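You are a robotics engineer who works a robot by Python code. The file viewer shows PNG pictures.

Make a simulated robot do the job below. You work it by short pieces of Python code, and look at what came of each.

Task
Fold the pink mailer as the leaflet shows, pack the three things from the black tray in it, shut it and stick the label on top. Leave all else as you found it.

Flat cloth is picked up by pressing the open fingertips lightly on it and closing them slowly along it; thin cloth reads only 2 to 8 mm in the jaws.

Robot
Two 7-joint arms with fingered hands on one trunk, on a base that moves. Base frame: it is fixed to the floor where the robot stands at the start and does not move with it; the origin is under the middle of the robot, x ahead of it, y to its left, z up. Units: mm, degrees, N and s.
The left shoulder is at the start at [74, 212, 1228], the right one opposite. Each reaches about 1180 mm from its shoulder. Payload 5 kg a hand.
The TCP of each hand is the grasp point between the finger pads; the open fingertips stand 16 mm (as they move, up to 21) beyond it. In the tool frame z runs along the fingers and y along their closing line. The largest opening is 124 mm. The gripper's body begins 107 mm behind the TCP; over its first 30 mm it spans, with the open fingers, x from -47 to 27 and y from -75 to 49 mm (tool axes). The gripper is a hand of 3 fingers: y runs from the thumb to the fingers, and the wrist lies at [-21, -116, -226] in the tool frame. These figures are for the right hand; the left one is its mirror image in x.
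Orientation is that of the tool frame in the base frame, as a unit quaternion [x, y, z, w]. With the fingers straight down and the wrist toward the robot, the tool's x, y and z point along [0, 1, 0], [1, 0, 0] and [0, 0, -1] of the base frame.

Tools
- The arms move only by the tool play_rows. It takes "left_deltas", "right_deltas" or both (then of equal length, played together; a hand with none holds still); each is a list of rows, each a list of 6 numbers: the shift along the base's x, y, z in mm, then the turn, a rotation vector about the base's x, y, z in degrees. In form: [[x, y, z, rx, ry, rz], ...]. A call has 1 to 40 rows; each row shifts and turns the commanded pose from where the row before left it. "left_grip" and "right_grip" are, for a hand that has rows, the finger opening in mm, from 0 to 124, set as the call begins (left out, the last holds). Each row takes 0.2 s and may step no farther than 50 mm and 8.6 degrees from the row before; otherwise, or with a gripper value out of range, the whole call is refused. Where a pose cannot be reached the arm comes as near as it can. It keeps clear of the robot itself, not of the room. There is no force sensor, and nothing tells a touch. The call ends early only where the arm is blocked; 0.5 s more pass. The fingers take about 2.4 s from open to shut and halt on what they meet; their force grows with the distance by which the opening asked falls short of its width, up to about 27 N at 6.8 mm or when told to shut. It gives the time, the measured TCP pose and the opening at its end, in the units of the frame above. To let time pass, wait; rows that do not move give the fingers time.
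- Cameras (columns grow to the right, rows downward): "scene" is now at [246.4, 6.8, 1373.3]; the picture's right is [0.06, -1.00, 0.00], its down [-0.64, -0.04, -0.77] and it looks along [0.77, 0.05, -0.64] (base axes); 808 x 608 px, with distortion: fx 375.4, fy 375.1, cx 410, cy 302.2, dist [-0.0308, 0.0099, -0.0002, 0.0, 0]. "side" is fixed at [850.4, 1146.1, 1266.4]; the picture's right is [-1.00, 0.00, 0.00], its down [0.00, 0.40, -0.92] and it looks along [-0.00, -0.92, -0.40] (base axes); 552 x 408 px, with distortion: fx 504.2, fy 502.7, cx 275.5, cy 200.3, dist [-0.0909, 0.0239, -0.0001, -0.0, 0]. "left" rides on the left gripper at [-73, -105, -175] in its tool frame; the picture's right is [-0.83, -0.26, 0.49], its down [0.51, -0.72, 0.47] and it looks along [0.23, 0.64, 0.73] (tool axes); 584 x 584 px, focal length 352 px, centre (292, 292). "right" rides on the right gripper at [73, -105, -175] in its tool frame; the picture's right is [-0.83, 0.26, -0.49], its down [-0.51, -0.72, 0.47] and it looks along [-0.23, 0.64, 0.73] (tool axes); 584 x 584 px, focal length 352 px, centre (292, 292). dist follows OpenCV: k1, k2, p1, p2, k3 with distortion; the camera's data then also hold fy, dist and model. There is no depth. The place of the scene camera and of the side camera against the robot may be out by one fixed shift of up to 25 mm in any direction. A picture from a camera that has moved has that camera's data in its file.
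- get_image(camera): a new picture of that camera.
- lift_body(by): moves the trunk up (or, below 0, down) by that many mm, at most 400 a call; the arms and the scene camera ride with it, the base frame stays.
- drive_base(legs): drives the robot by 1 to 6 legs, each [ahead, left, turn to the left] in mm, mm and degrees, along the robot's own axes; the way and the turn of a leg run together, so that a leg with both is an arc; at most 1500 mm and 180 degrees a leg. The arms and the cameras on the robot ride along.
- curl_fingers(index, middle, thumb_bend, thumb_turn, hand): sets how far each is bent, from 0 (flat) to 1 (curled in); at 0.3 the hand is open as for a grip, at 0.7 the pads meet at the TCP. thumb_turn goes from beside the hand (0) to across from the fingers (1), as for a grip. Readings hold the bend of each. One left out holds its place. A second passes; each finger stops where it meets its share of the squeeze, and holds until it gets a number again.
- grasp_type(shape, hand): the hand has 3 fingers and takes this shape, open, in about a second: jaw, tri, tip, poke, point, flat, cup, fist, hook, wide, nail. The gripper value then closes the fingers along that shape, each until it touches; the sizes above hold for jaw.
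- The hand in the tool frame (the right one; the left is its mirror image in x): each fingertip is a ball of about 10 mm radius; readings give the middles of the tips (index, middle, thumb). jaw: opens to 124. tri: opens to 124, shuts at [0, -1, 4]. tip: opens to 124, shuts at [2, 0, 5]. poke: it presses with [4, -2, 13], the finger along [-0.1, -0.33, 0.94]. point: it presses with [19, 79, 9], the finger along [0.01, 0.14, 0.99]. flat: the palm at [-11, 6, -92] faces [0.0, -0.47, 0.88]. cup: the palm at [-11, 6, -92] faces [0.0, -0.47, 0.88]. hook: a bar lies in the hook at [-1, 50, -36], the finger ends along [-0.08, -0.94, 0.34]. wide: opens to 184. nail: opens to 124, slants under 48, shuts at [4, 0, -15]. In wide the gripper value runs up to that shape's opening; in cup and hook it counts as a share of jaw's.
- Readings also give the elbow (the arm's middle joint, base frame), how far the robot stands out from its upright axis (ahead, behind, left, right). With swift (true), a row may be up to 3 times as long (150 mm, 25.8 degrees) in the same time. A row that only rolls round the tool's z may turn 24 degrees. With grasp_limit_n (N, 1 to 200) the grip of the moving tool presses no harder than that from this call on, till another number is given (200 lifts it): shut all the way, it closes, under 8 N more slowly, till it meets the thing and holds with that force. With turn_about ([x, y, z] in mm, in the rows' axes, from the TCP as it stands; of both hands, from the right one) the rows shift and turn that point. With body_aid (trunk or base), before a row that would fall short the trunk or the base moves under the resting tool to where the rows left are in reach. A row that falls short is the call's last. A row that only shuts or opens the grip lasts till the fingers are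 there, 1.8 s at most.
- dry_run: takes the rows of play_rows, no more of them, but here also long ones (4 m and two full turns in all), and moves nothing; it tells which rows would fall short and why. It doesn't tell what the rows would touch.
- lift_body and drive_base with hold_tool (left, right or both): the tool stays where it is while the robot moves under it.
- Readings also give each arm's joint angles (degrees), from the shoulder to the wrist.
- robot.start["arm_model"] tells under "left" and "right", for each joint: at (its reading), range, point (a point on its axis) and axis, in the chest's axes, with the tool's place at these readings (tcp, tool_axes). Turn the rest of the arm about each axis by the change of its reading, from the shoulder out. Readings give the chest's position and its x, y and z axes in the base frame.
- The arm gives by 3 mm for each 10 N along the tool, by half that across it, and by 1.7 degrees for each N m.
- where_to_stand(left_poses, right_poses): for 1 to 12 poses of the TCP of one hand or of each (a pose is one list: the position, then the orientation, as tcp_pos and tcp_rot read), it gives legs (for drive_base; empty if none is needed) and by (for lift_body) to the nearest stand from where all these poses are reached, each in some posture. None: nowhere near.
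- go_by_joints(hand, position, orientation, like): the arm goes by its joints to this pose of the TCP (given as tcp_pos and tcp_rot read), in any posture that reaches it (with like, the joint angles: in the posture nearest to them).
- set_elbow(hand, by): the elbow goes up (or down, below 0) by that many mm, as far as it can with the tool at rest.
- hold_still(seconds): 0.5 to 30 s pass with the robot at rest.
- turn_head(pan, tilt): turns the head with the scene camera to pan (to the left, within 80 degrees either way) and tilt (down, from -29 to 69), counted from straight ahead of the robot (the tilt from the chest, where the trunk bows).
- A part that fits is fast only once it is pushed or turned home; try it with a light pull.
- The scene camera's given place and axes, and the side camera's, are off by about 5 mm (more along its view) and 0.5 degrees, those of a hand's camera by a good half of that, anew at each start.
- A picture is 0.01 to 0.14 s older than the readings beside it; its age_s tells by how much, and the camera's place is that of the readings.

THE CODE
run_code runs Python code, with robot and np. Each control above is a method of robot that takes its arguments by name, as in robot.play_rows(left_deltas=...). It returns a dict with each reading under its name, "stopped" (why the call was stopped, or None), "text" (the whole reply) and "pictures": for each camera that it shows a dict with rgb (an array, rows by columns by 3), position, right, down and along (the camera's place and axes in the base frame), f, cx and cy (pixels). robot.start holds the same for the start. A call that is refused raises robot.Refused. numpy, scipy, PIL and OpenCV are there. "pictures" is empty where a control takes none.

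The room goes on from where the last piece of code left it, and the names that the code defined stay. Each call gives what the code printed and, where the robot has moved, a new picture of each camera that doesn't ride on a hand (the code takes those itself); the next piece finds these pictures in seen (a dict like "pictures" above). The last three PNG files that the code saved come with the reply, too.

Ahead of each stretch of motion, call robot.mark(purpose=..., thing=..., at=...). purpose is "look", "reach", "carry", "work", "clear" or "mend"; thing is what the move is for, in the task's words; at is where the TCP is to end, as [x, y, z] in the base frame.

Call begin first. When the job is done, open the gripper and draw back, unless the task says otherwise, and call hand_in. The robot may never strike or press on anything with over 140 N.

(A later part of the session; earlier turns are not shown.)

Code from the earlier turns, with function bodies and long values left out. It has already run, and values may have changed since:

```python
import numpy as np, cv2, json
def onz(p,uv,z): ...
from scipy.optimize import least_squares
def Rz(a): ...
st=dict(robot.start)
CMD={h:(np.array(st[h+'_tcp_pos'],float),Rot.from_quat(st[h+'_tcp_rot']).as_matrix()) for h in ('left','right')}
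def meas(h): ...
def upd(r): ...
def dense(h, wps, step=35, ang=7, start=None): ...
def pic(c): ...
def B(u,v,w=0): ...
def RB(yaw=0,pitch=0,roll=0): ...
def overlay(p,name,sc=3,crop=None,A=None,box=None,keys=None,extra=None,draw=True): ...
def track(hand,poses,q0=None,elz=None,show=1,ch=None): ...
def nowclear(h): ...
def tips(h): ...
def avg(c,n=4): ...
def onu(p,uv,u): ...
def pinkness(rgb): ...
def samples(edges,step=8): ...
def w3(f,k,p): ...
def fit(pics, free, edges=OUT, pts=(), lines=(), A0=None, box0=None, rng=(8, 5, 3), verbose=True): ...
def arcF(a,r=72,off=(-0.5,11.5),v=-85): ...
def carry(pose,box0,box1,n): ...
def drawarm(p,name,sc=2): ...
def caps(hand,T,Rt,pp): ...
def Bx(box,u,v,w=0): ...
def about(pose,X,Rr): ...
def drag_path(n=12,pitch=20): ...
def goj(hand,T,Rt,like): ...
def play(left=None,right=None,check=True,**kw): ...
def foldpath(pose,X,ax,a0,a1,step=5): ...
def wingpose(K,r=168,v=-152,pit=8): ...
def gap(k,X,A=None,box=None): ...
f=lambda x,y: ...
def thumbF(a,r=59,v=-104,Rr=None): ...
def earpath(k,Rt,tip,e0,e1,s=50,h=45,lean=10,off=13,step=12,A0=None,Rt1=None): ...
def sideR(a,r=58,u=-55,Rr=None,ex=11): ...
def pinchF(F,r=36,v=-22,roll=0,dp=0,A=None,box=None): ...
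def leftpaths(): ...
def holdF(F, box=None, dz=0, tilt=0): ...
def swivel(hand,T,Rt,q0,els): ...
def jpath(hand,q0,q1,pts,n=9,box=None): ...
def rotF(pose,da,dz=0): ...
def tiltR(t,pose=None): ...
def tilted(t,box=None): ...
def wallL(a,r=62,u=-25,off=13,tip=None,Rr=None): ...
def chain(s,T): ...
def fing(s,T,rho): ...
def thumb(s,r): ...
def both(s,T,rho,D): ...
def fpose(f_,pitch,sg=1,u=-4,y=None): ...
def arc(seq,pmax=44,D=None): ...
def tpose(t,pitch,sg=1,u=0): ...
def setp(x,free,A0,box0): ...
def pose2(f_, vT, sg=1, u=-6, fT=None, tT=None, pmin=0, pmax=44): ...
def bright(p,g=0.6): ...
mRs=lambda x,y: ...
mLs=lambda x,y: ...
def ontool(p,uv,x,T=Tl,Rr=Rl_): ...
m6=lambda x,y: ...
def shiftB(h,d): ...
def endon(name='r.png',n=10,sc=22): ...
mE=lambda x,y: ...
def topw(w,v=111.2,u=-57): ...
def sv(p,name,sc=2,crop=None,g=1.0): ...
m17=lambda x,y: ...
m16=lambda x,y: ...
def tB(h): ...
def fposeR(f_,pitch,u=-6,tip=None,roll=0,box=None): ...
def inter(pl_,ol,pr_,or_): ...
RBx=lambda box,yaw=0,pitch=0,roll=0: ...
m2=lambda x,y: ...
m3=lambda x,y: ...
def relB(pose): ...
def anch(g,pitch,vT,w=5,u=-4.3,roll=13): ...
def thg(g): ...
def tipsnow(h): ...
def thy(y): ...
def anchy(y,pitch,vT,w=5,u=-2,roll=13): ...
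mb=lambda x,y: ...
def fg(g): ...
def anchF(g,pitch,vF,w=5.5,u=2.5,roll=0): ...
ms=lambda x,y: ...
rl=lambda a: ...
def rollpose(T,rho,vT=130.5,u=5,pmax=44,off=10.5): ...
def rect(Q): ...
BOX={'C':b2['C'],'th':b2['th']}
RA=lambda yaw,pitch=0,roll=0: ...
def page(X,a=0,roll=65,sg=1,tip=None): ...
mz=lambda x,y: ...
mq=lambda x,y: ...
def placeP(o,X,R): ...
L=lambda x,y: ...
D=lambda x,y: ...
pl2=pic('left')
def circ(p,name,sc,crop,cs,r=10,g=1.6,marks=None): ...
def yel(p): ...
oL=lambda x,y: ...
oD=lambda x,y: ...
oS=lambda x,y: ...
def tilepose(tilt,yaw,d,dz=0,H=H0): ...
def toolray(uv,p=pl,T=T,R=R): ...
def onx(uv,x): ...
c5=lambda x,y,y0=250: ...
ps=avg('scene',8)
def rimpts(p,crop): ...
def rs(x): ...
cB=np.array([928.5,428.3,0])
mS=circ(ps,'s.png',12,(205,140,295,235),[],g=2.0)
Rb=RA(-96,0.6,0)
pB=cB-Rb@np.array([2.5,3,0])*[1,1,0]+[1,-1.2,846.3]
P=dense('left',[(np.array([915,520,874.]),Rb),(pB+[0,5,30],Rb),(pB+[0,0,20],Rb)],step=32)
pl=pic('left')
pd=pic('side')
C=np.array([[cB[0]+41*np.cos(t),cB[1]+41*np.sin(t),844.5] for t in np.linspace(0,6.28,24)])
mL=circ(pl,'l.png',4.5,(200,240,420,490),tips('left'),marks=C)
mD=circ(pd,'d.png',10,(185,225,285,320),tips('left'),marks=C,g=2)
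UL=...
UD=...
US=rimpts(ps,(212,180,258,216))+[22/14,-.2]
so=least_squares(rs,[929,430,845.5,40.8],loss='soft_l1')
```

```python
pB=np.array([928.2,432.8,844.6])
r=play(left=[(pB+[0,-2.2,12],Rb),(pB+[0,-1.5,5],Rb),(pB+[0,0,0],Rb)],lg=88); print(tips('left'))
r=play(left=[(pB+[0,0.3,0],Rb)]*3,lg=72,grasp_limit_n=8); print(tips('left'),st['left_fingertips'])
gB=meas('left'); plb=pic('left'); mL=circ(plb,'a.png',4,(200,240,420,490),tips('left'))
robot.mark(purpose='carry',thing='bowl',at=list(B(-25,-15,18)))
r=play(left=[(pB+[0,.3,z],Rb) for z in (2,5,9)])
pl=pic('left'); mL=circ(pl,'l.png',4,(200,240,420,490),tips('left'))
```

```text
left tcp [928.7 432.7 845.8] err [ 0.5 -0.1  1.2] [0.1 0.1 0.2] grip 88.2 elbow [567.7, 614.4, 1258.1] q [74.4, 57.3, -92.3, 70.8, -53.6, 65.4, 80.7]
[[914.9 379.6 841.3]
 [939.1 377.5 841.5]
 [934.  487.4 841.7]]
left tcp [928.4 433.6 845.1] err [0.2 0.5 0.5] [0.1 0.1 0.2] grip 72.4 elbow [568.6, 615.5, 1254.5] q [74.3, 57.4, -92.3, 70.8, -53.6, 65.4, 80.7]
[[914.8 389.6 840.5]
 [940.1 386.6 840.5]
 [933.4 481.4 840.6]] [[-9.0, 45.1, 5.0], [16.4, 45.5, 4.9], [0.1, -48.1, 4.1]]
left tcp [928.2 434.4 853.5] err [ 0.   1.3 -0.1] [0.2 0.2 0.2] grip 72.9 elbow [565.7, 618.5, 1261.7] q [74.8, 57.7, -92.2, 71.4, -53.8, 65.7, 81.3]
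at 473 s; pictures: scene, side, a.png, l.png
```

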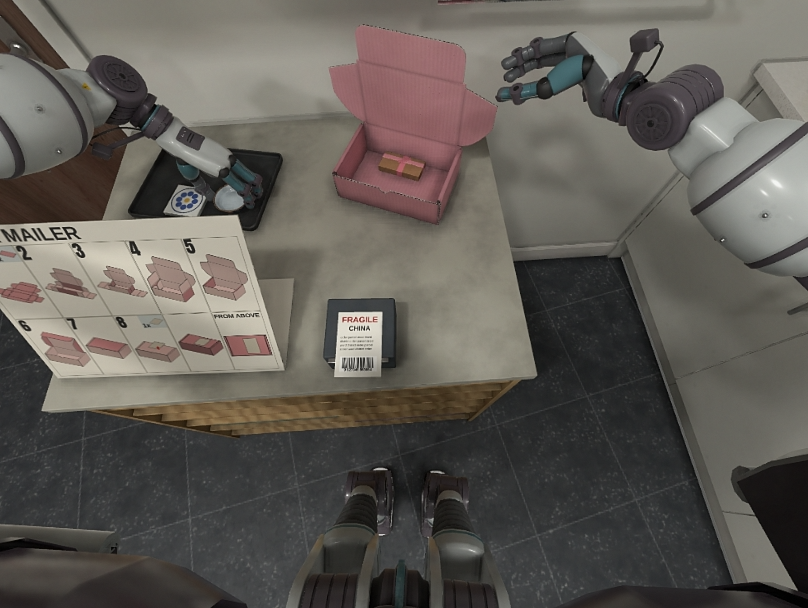

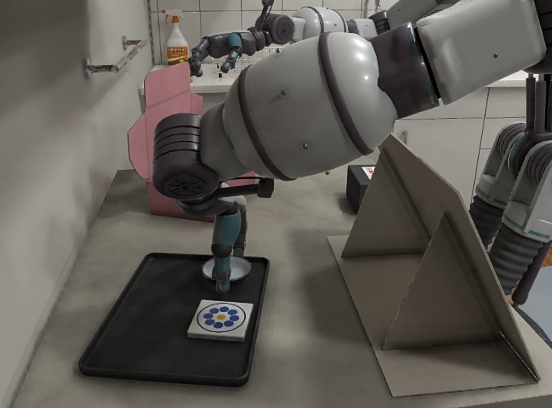

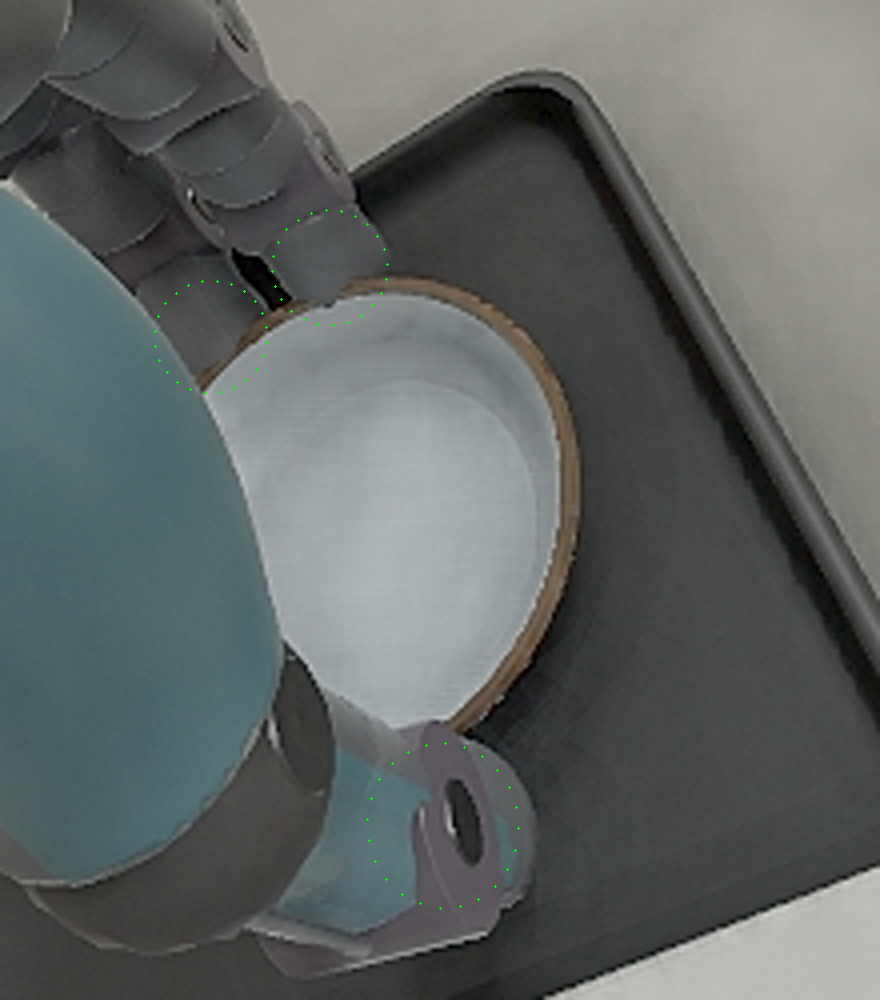

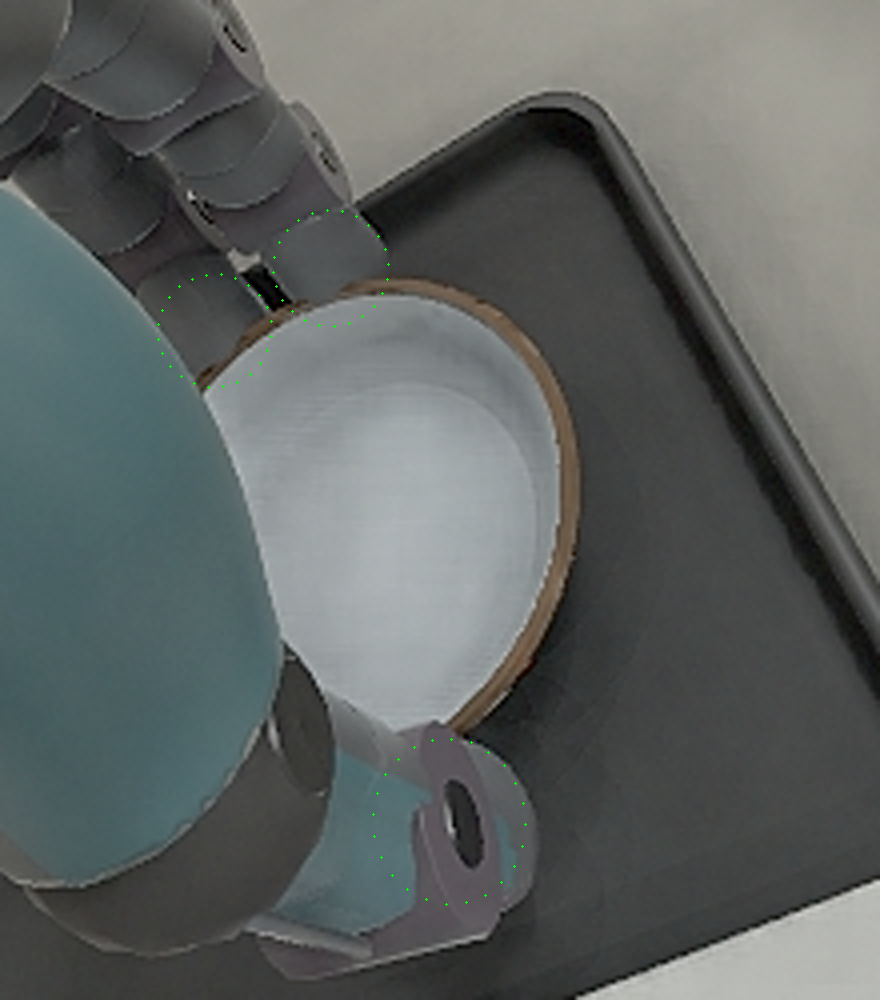

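```python
r=play(left=[(pB+[0,.3,z],Rb) for z in (10,12,16,22)],lg=66,grasp_limit_n=9)
pl=pic('left'); mL=circ(pl,'l.png',4,(200,240,420,490),tips('left'))
T,R=gB; ob=R.T@(np.array([930.6,434.6,826.6])-T); print(ob)
RPb=RB(-88,0.6,0)
wp=[(np.array([945,380,915.]),RA(-99,.6,0)),placeP(ob,B(-35,190,100),RPb),placeP(ob,B(-28,30,97),RPb),placeP(ob,B(-25,-10,75),RPb),placeP(ob,B(-25,-12,20),RPb)]
P=dense('left',wp,step=35); o=track('left',P,show=2)
```

```text
left tcp [928.1 433.2 867.5] err [-0.1  0.1  0.9] [0.1 0.1 0.2] grip 70.6 elbow [563.7, 619.4, 1266.4] q [75.8, 58.4, -92.1, 72.8, -54.1, 66.2, 82.5]
[ 2.1 -1.4 18.5]
0 [934. 415. 883.] [ 77.  58. -91.  74. -55.  67.  84.] 0.0 [ 568.  617. 1273.] {'leaf': (70, 'bulb'), 'shelf': (118, 'bulb')}
2 [945. 380. 915.] [ 79.  56. -90.  76. -57.  69.  88.] 0.0 [ 581.  610. 1280.] {'leaf': (93, 'bulb'), 'shelf': (94, 'bulb')}
4 [978. 334. 926.] [ 80.  51. -89.  73. -58.  70.  89.] 0.0 [ 618.  578. 1275.] {'leaf': (114, 'fore'), 'shelf': (68, 'bulb')}
6 [1011.  287.  937.] [ 81.  44. -88.  68. -59.  73.  90.] 0.0 [ 655.  540. 1271.] {'leaf': (116, 'upper'), 'shelf': (45, 'bulb')}
8 [1020.  233.  942.] [ 82.  40. -88.  68. -60.  72.  93.] 0.0 [ 675.  514. 1269.] {'leaf': (113, 'upper'), 'shelf': (38, 'bulb')}
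10 [1004.  171.  940.] [ 82.  38. -89.  73. -61.  67.  99.] 0.0 [ 685.  501. 1267.] {'leaf': (111, 'upper'), 'shelf': (46, 'bulb')}
12 [989. 109. 939.] [ 82.  36. -90.  77. -63.  64. 105.] 0.0 [ 697.  481. 1264.] {'leaf': (108, 'upper'), 'shelf': (54, 'bulb')}
14 [980.  70. 917.] [ 81.  33. -92.  77. -64.  60. 107.] 0.0 [ 707.  459. 1255.] {'leaf': (100, 'upper'), 'shelf': (72, 'bulb')}
16 [979.  68. 862.] [ 79.  31. -95.  73. -63.  57. 102.] 0.0 [ 709.  444. 1234.] {'leaf': (80, 'upper'), 'shelf': (109, 'bulb')}
at 474 s; pictures: scene, side, l.png
```

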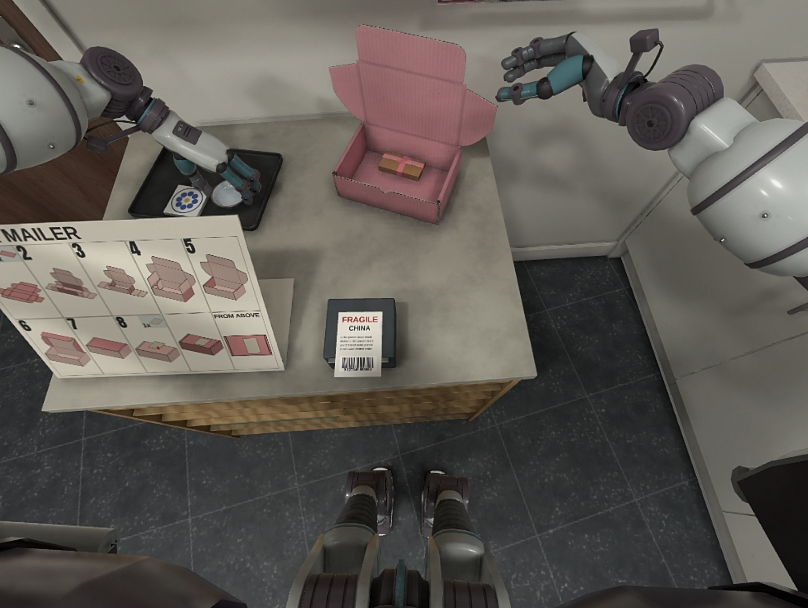

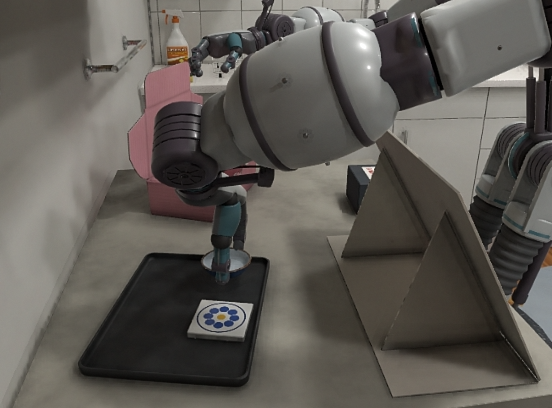

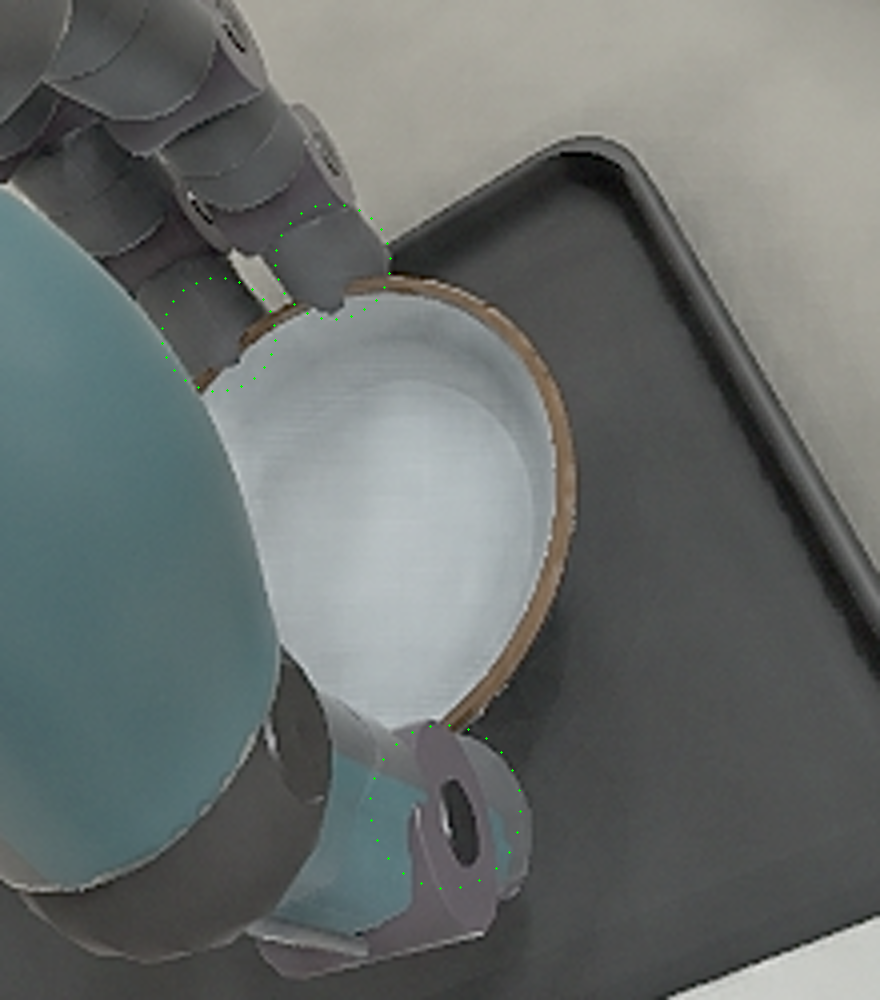

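```python
wp=[(np.array([940,380,912.]),RA(-99,.6,0)),placeP(ob,B(-62,185,96),RPb),placeP(ob,B(-30,35,94),RPb),placeP(ob,B(-25,-8,72),RPb),placeP(ob,B(-25,-12,14),RPb)]
P=dense('left',wp,step=35)
r=play(left=P); print(r['stopped'],nowclear('left'),st['left_elbow'],relB(meas('left')))
pl=pic('left'); ps=pic('scene'); sv(pl,'l.png',1.8,g=1.4); overlay(ps,'s.png',None)
```

```text
left tcp [980.   67.8 855.3] err [ 0.5 -0.2 -1. ] [ 0.3 -0.2  0.2] grip 71.3 elbow [710.3, 443.4, 1231.4] q [78.9, 30.4, -95.8, 72.6, -62.7, 56.5, 102.3]
None {'leaf': (78, 'upper'), 'shelf': (113, 'bulb')} [710.3, 443.4, 1231.4] (array([-24.5, -13.9,  32.3]), array([-87.8,  -0.2,   0.1]))
s.png crop (307, 4, 516, 244) sc 5.0
at 477 s; pictures: scene, side, l.png, s.png
```

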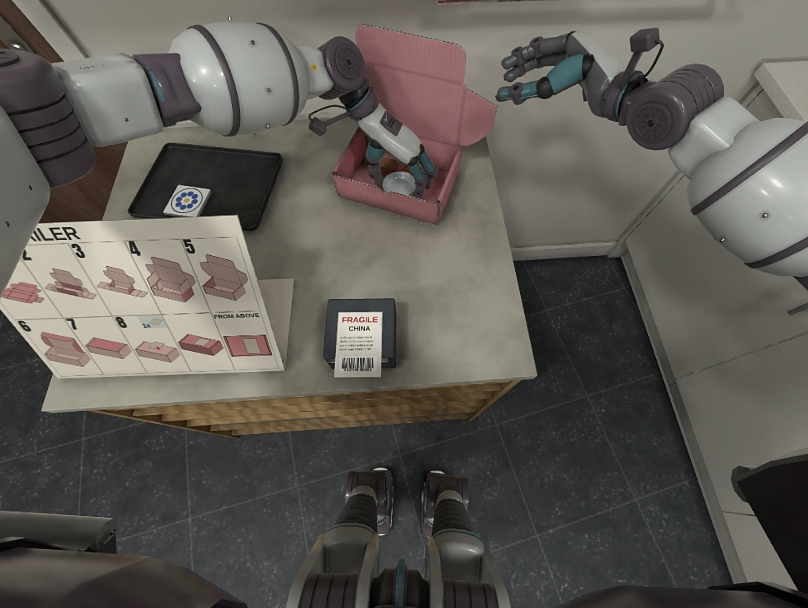

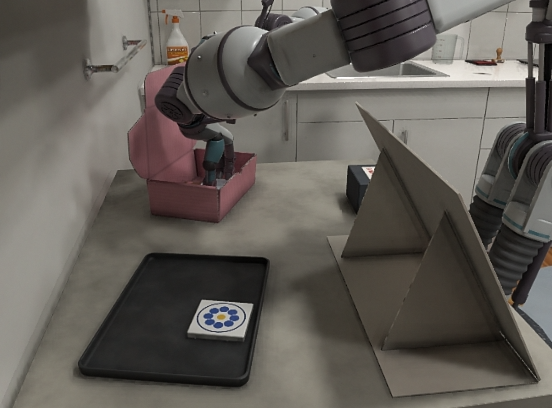

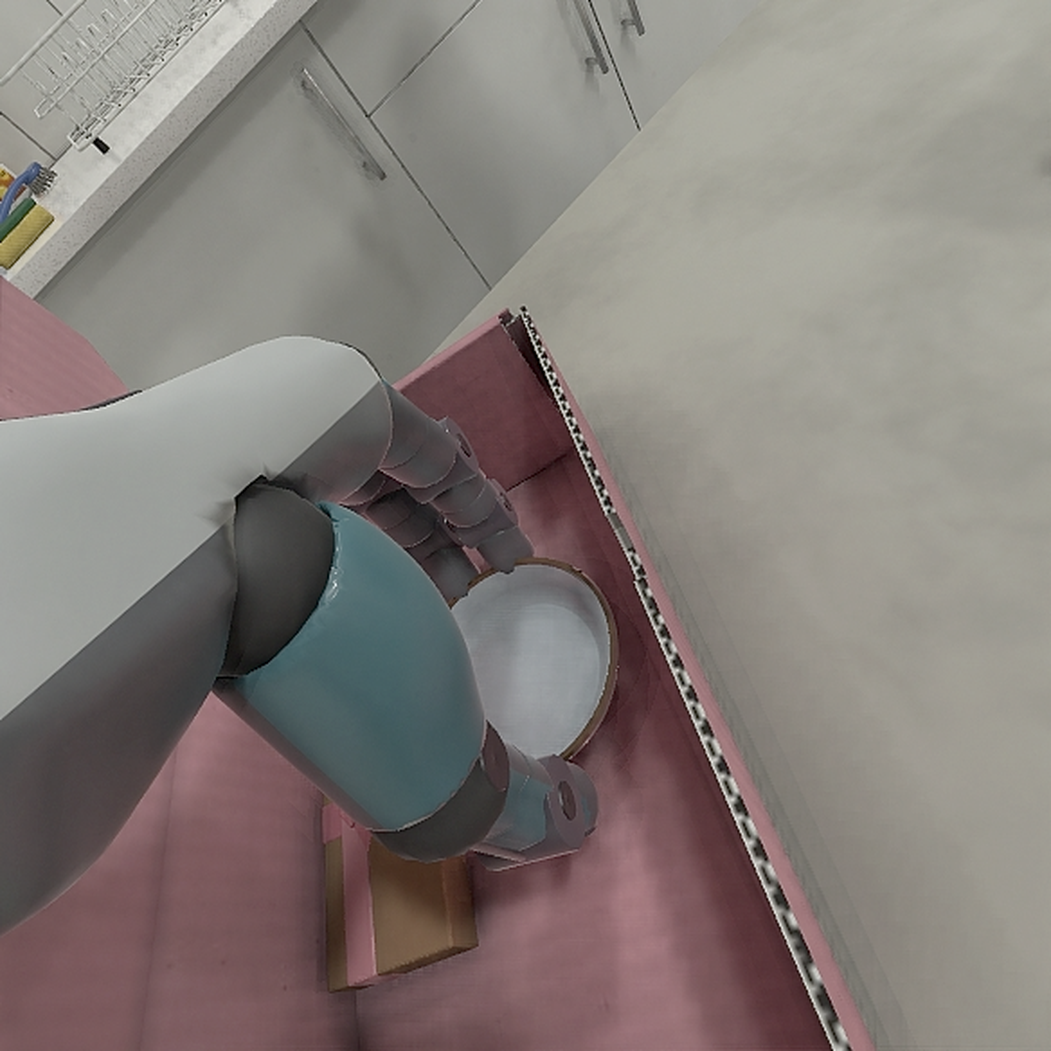

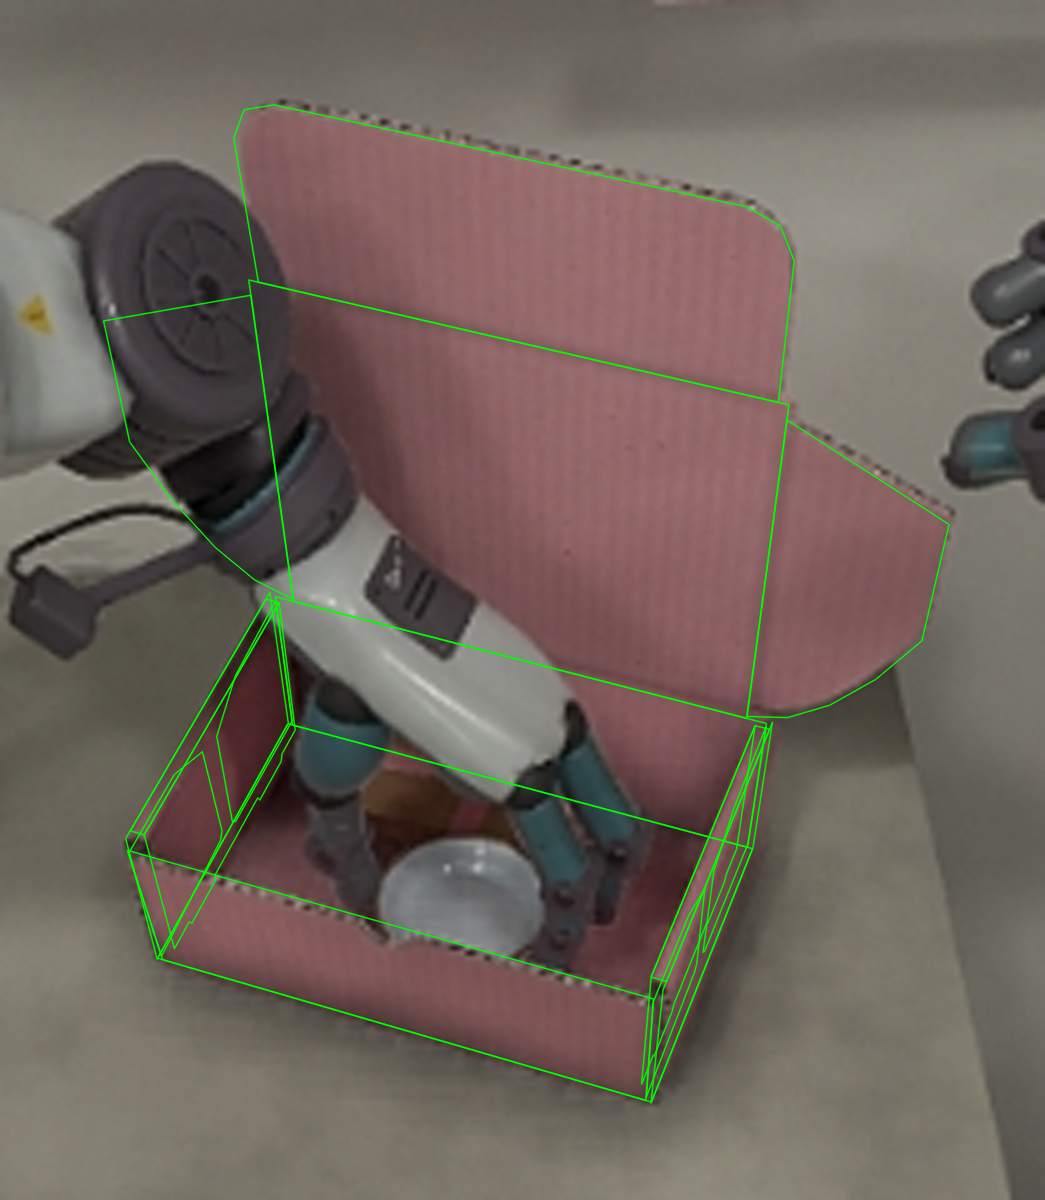

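```python
toB=lambda X:(Rz(-BOX['th'])@(np.array(X)-BOX['C'])).round(1)
print(toB(onz(pl,np.array([476,945])/1.8,823.5)),toB(onz(pl,np.array([450,952])/1.8,837.5)),toB(onz(pl,np.array([330,990])/1.8,837.5)))
P=dense('left',[placeP(ob,B(-26,-12,4),RPb),placeP(ob,B(-26,-12,0.2),RPb)+(2.5,)],step=10)
r=play(left=P); T,R=meas('left'); print(toB(T+R@ob))
robot.mark(purpose='clear',thing='bowl',at=list(B(-28,10,112)))
r=play(left=[CMD['left']],lg=93)
P=dense('left',[(CMD['left'][0]+[0,0,25],RPb),(B(-28,-2,85),RPb),(B(-32,35,108),RPb)],step=32)
r=play(left=P); print(r['stopped'],nowclear('left'),st['left_elbow'])
pl=pic('left'); sv(pl,'l.png',1.8,g=1.4)
```

```text
[26.6 58.1  0.5] [27.3 59.7 14.5] [75.1 57.6 14.5]
left tcp [977.8  67.  840.1] err [-0.7 -1.3 -2.4] [ 0.3 -0.2  0.2] grip 63.6 elbow [707.8, 437.7, 1225.0] q [77.9, 30.0, -95.9, 71.7, -62.9, 55.9, 101.5]
[-24.2 -13.9  -1.4]
left tcp [977.8  67.2 840.4] err [-0.7 -1.1 -2.1] [ 0.3 -0.2  0.2] grip 92.0 elbow [709.8, 436.4, 1225.8] q [77.9, 30.0, -95.9, 71.7, -62.9, 55.9, 101.5]
left tcp [985.5 116.2 928.2] err [-1.3 -0.6 -2.8] [0.4 0.1 0.2] grip 91.9 elbow [697.7, 485.7, 1274.1] q [83.9, 36.2, -95.1, 77.2, -60.4, 61.2, 103.2]
None {'leaf': (119, 'upper'), 'shelf': (58, 'bulb')} [697.7, 485.7, 1274.1]
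at 482 s; pictures: scene, side, l.png
```

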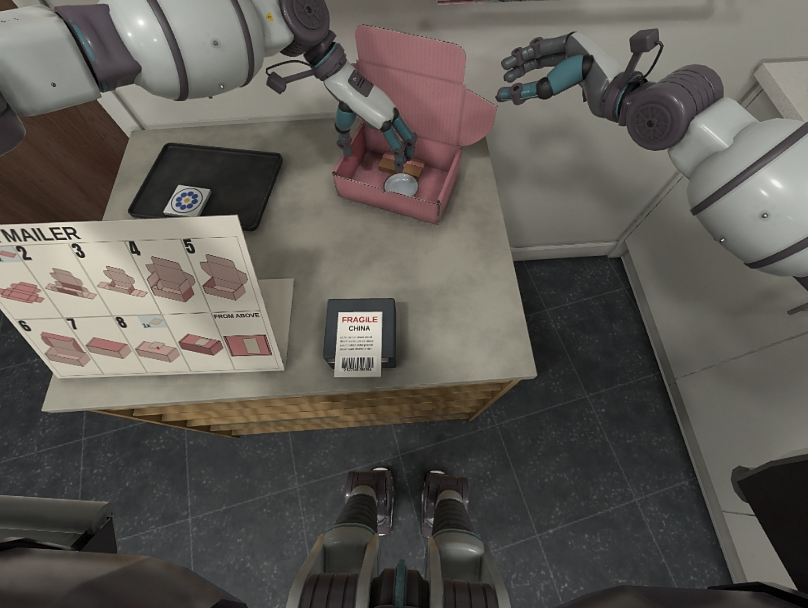

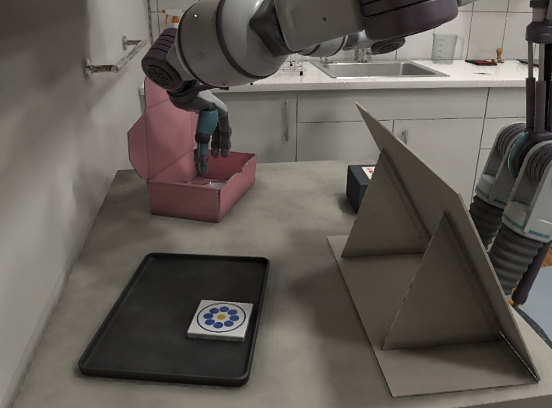

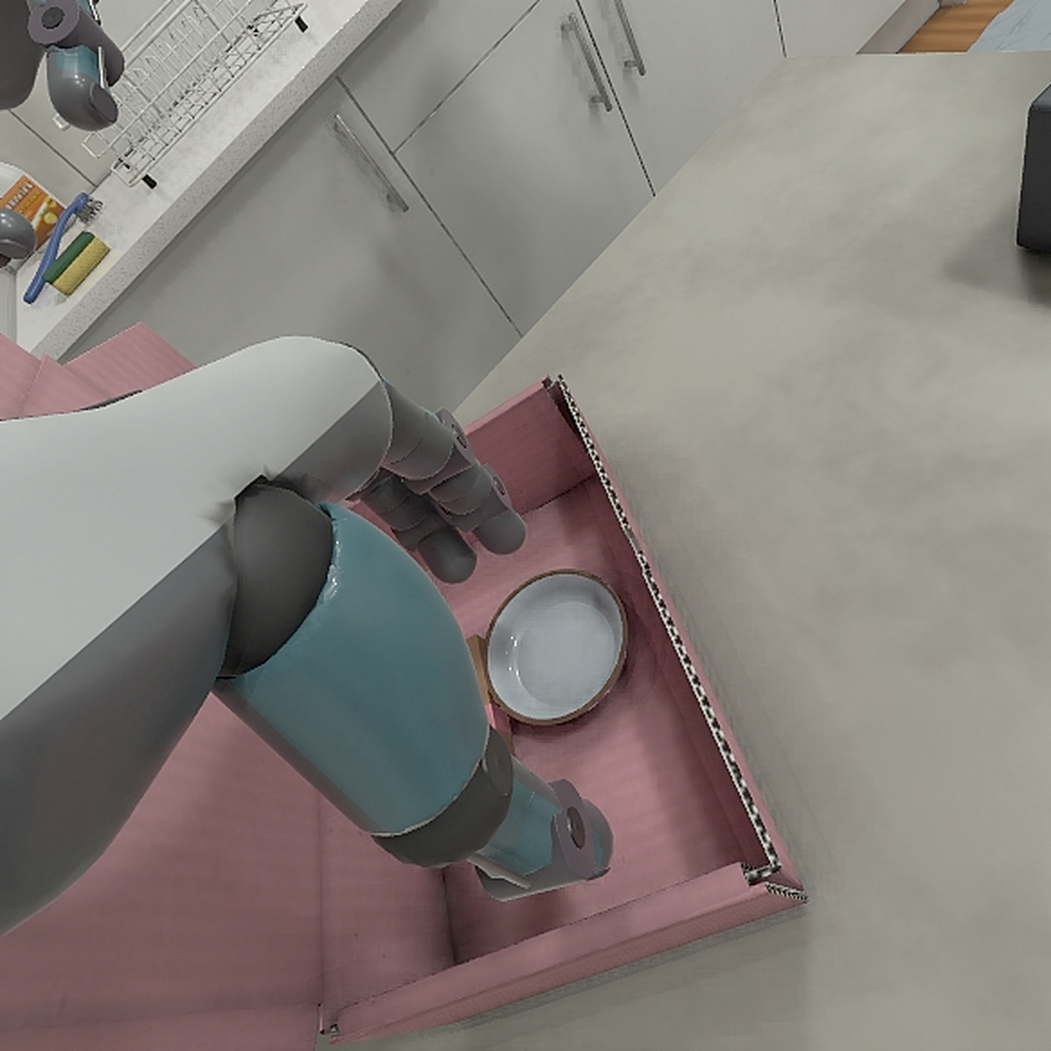

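```python
robot.mark(purpose='mend',thing='tile',at=[930,590,842])
r=robot.curl_fingers(index=0.78,middle=0.78,thumb_bend=0.08,thumb_turn=1,hand='left'); upd(r)
print(st['left_bend'],st['left_fingertips'],st['left_grip_width'],st['left_shape'])
ps=avg('scene',6); pl=avg('left',3); pr=avg('right',3)
mS=circ(ps,'s.png',10,(315,75,440,185),tips('left'),g=1.6); sv(pl,'l.png',1.8,g=1.6); sv(pr,'r.png',1.8,g=1.6)
```

```text
[0.55, 0.54, 0.36, 0.96] [[-11.4, 32.9, 4.2], [17.4, 37.2, 3.3], [-2.9, -82.8, -1.6]] 100.5 fingers
at 483 s; pictures: scene, side, s.png, l.png, r.png
```

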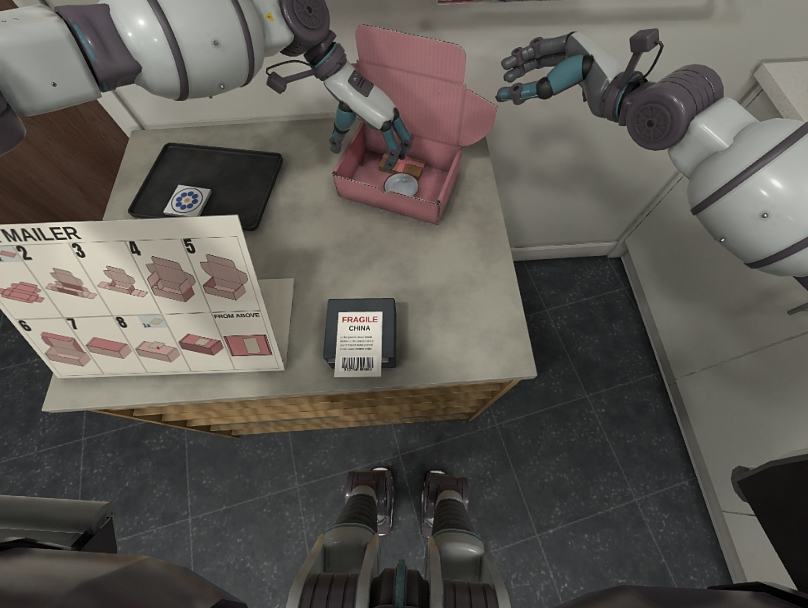

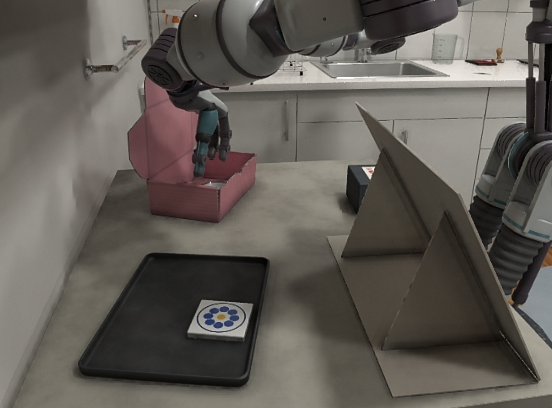

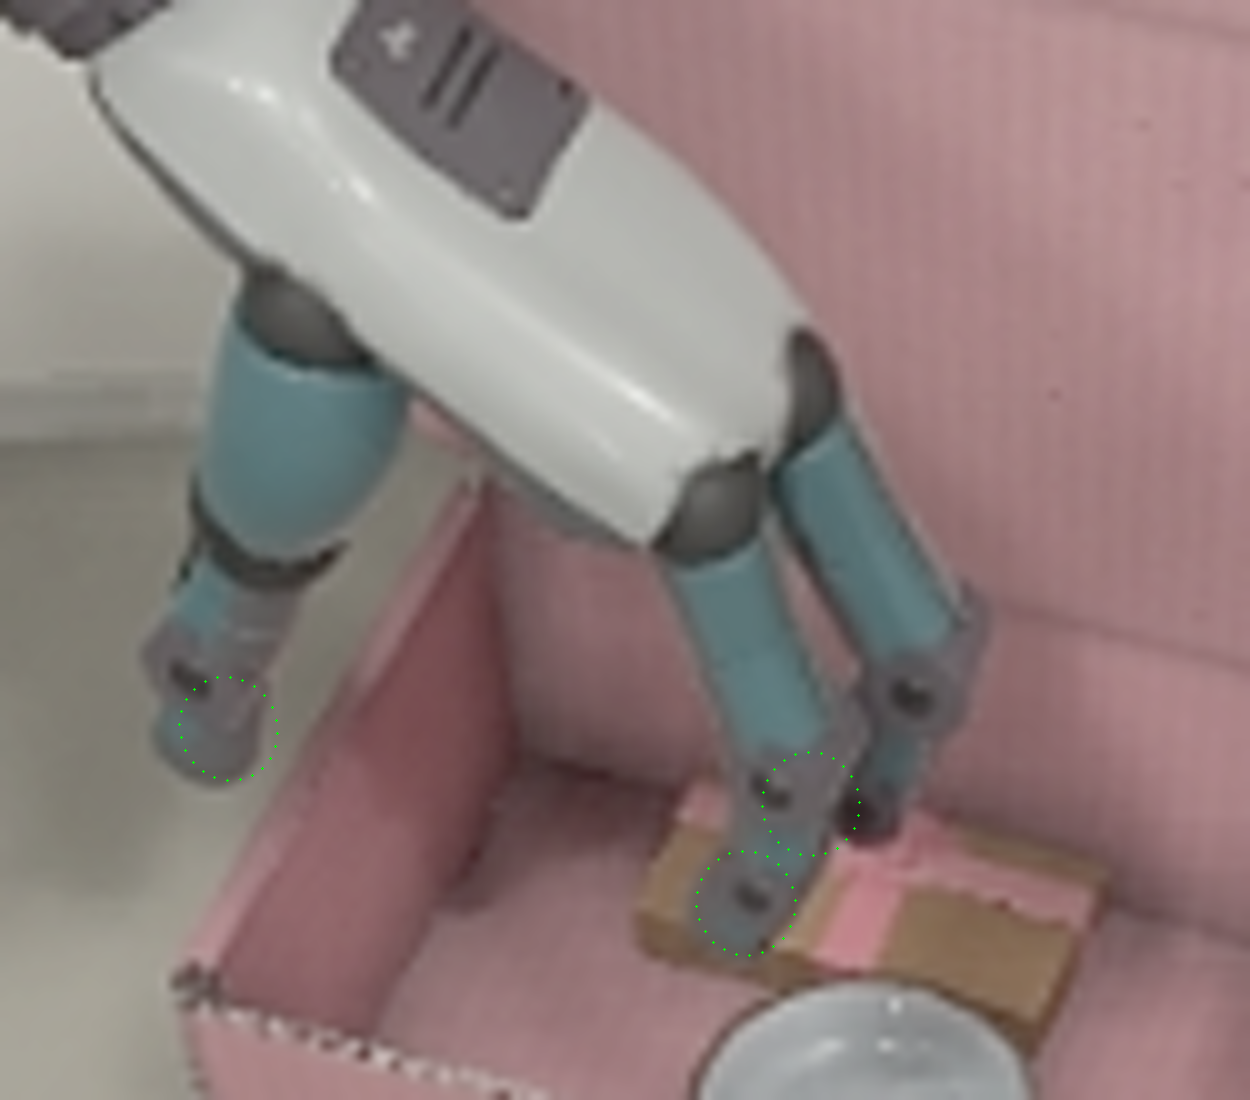

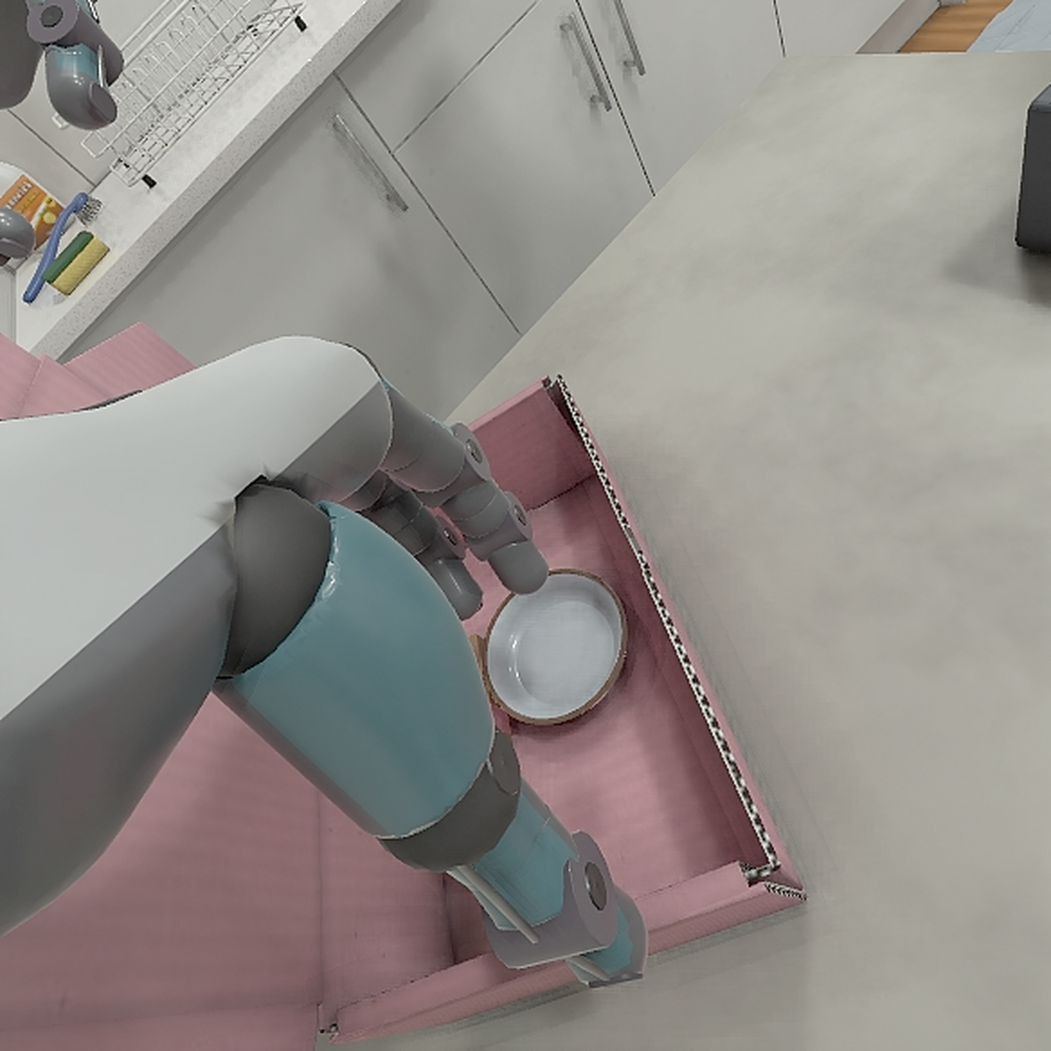

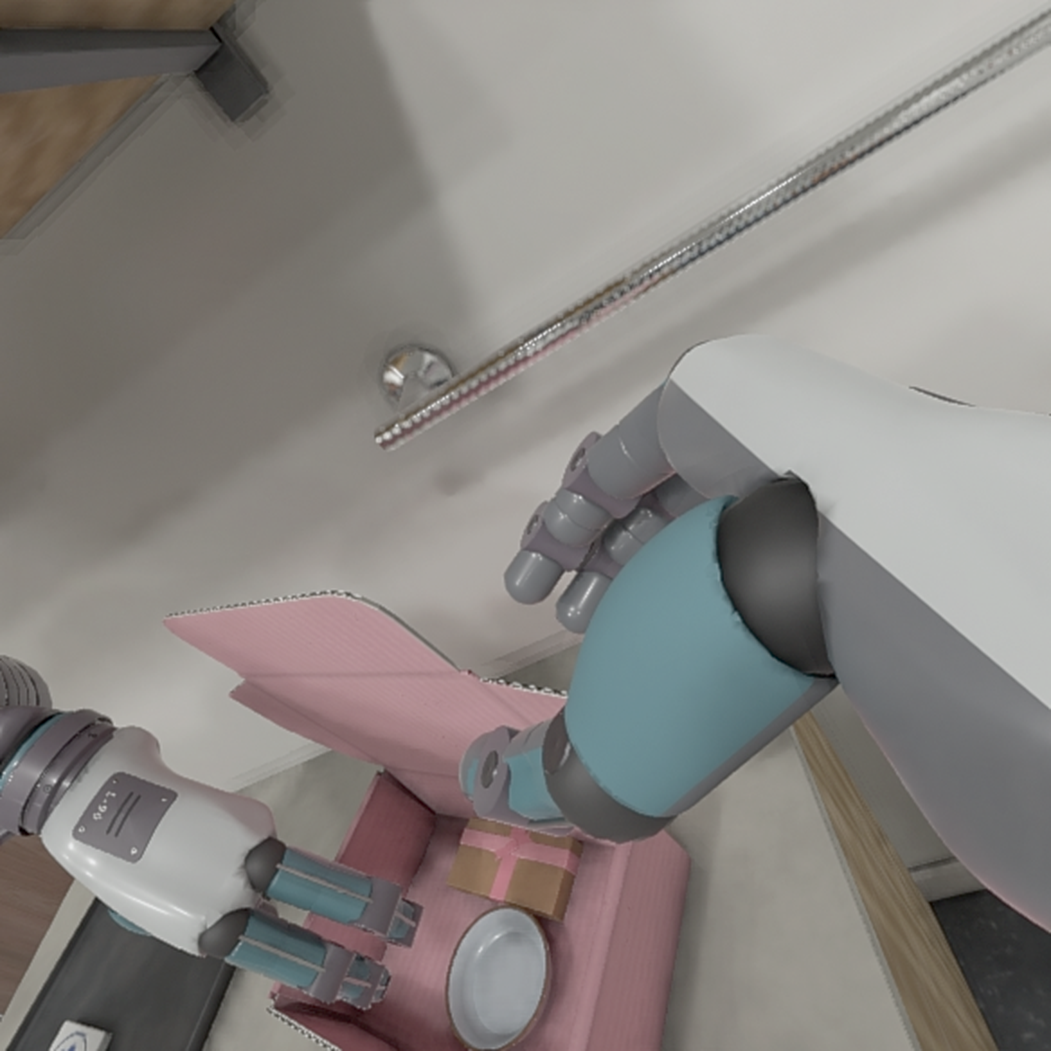

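```python
RT=RA(-96.4,0,0)
P=dense('left',[(B(-55,150,112),RB(-86,0,0)),(np.array([945,400,915.]),RT),(np.array([924,488,880.]),RT)],step=40)
o=track('left',P,show=3)
r=play(left=P); print(r['stopped'],nowclear('left'),st['left_bend'],st['left_fingertips'],st['left_grip_width'])
ps=avg('scene',6); pl=avg('left',3); pd=avg('side',4)
mS=circ(ps,'s.png',10,(140,130,260,230),tips('left'),g=1.8); mL=circ(pl,'l.png',3,(200,230,480,584),tips('left'),g=1.8)
```

```text
0 [990. 156. 932.] [ 84.  39. -95.  76. -59.  63. 100.] 0.0 [ 687.  503. 1279.] {'shelf': (53, 'bulb')}
3 [987. 267. 931.] [ 84.  46. -95.  75. -57.  66.  94.] 0.0 [ 647.  554. 1287.] {'shelf': (56, 'bulb')}
6 [956. 367. 919.] [ 83.  55. -96.  77. -55.  66.  89.] 0.0 [ 595.  603. 1295.] {'leaf': (106, 'bulb'), 'shelf': (82, 'bulb')}
9 [931. 459. 892.] [ 81.  60. -97.  72. -51.  68.  80.] 0.0 [ 562.  626. 1293.] {'leaf': (78, 'bulb'), 'shelf': (109, 'bulb')}
10 [924. 488. 880.] [ 80.  60. -98.  69. -50.  69.  77.] 0.0 [ 556.  629. 1290.] {'leaf': (70, 'bulb'), 'shelf': (118, 'bulb')}
left tcp [924.4 487.4 878.5] err [ 0.4 -0.6 -1.5] [ 0.1 -0.1  0.2] grip 64.8 elbow [552.7, 629.9, 1275.7] q [76.3, 60.5, -91.3, 69.1, -53.4, 70.3, 78.0]
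None {'leaf': (63, 'bulb')} [0.78, 0.77, 0.16, 0.95] [[-8.0, -10.3, -12.4], [13.9, -4.4, -14.0], [-2.1, -89.8, -5.0]] 64.8
at 486 s; pictures: scene, side, s.png, l.png
```

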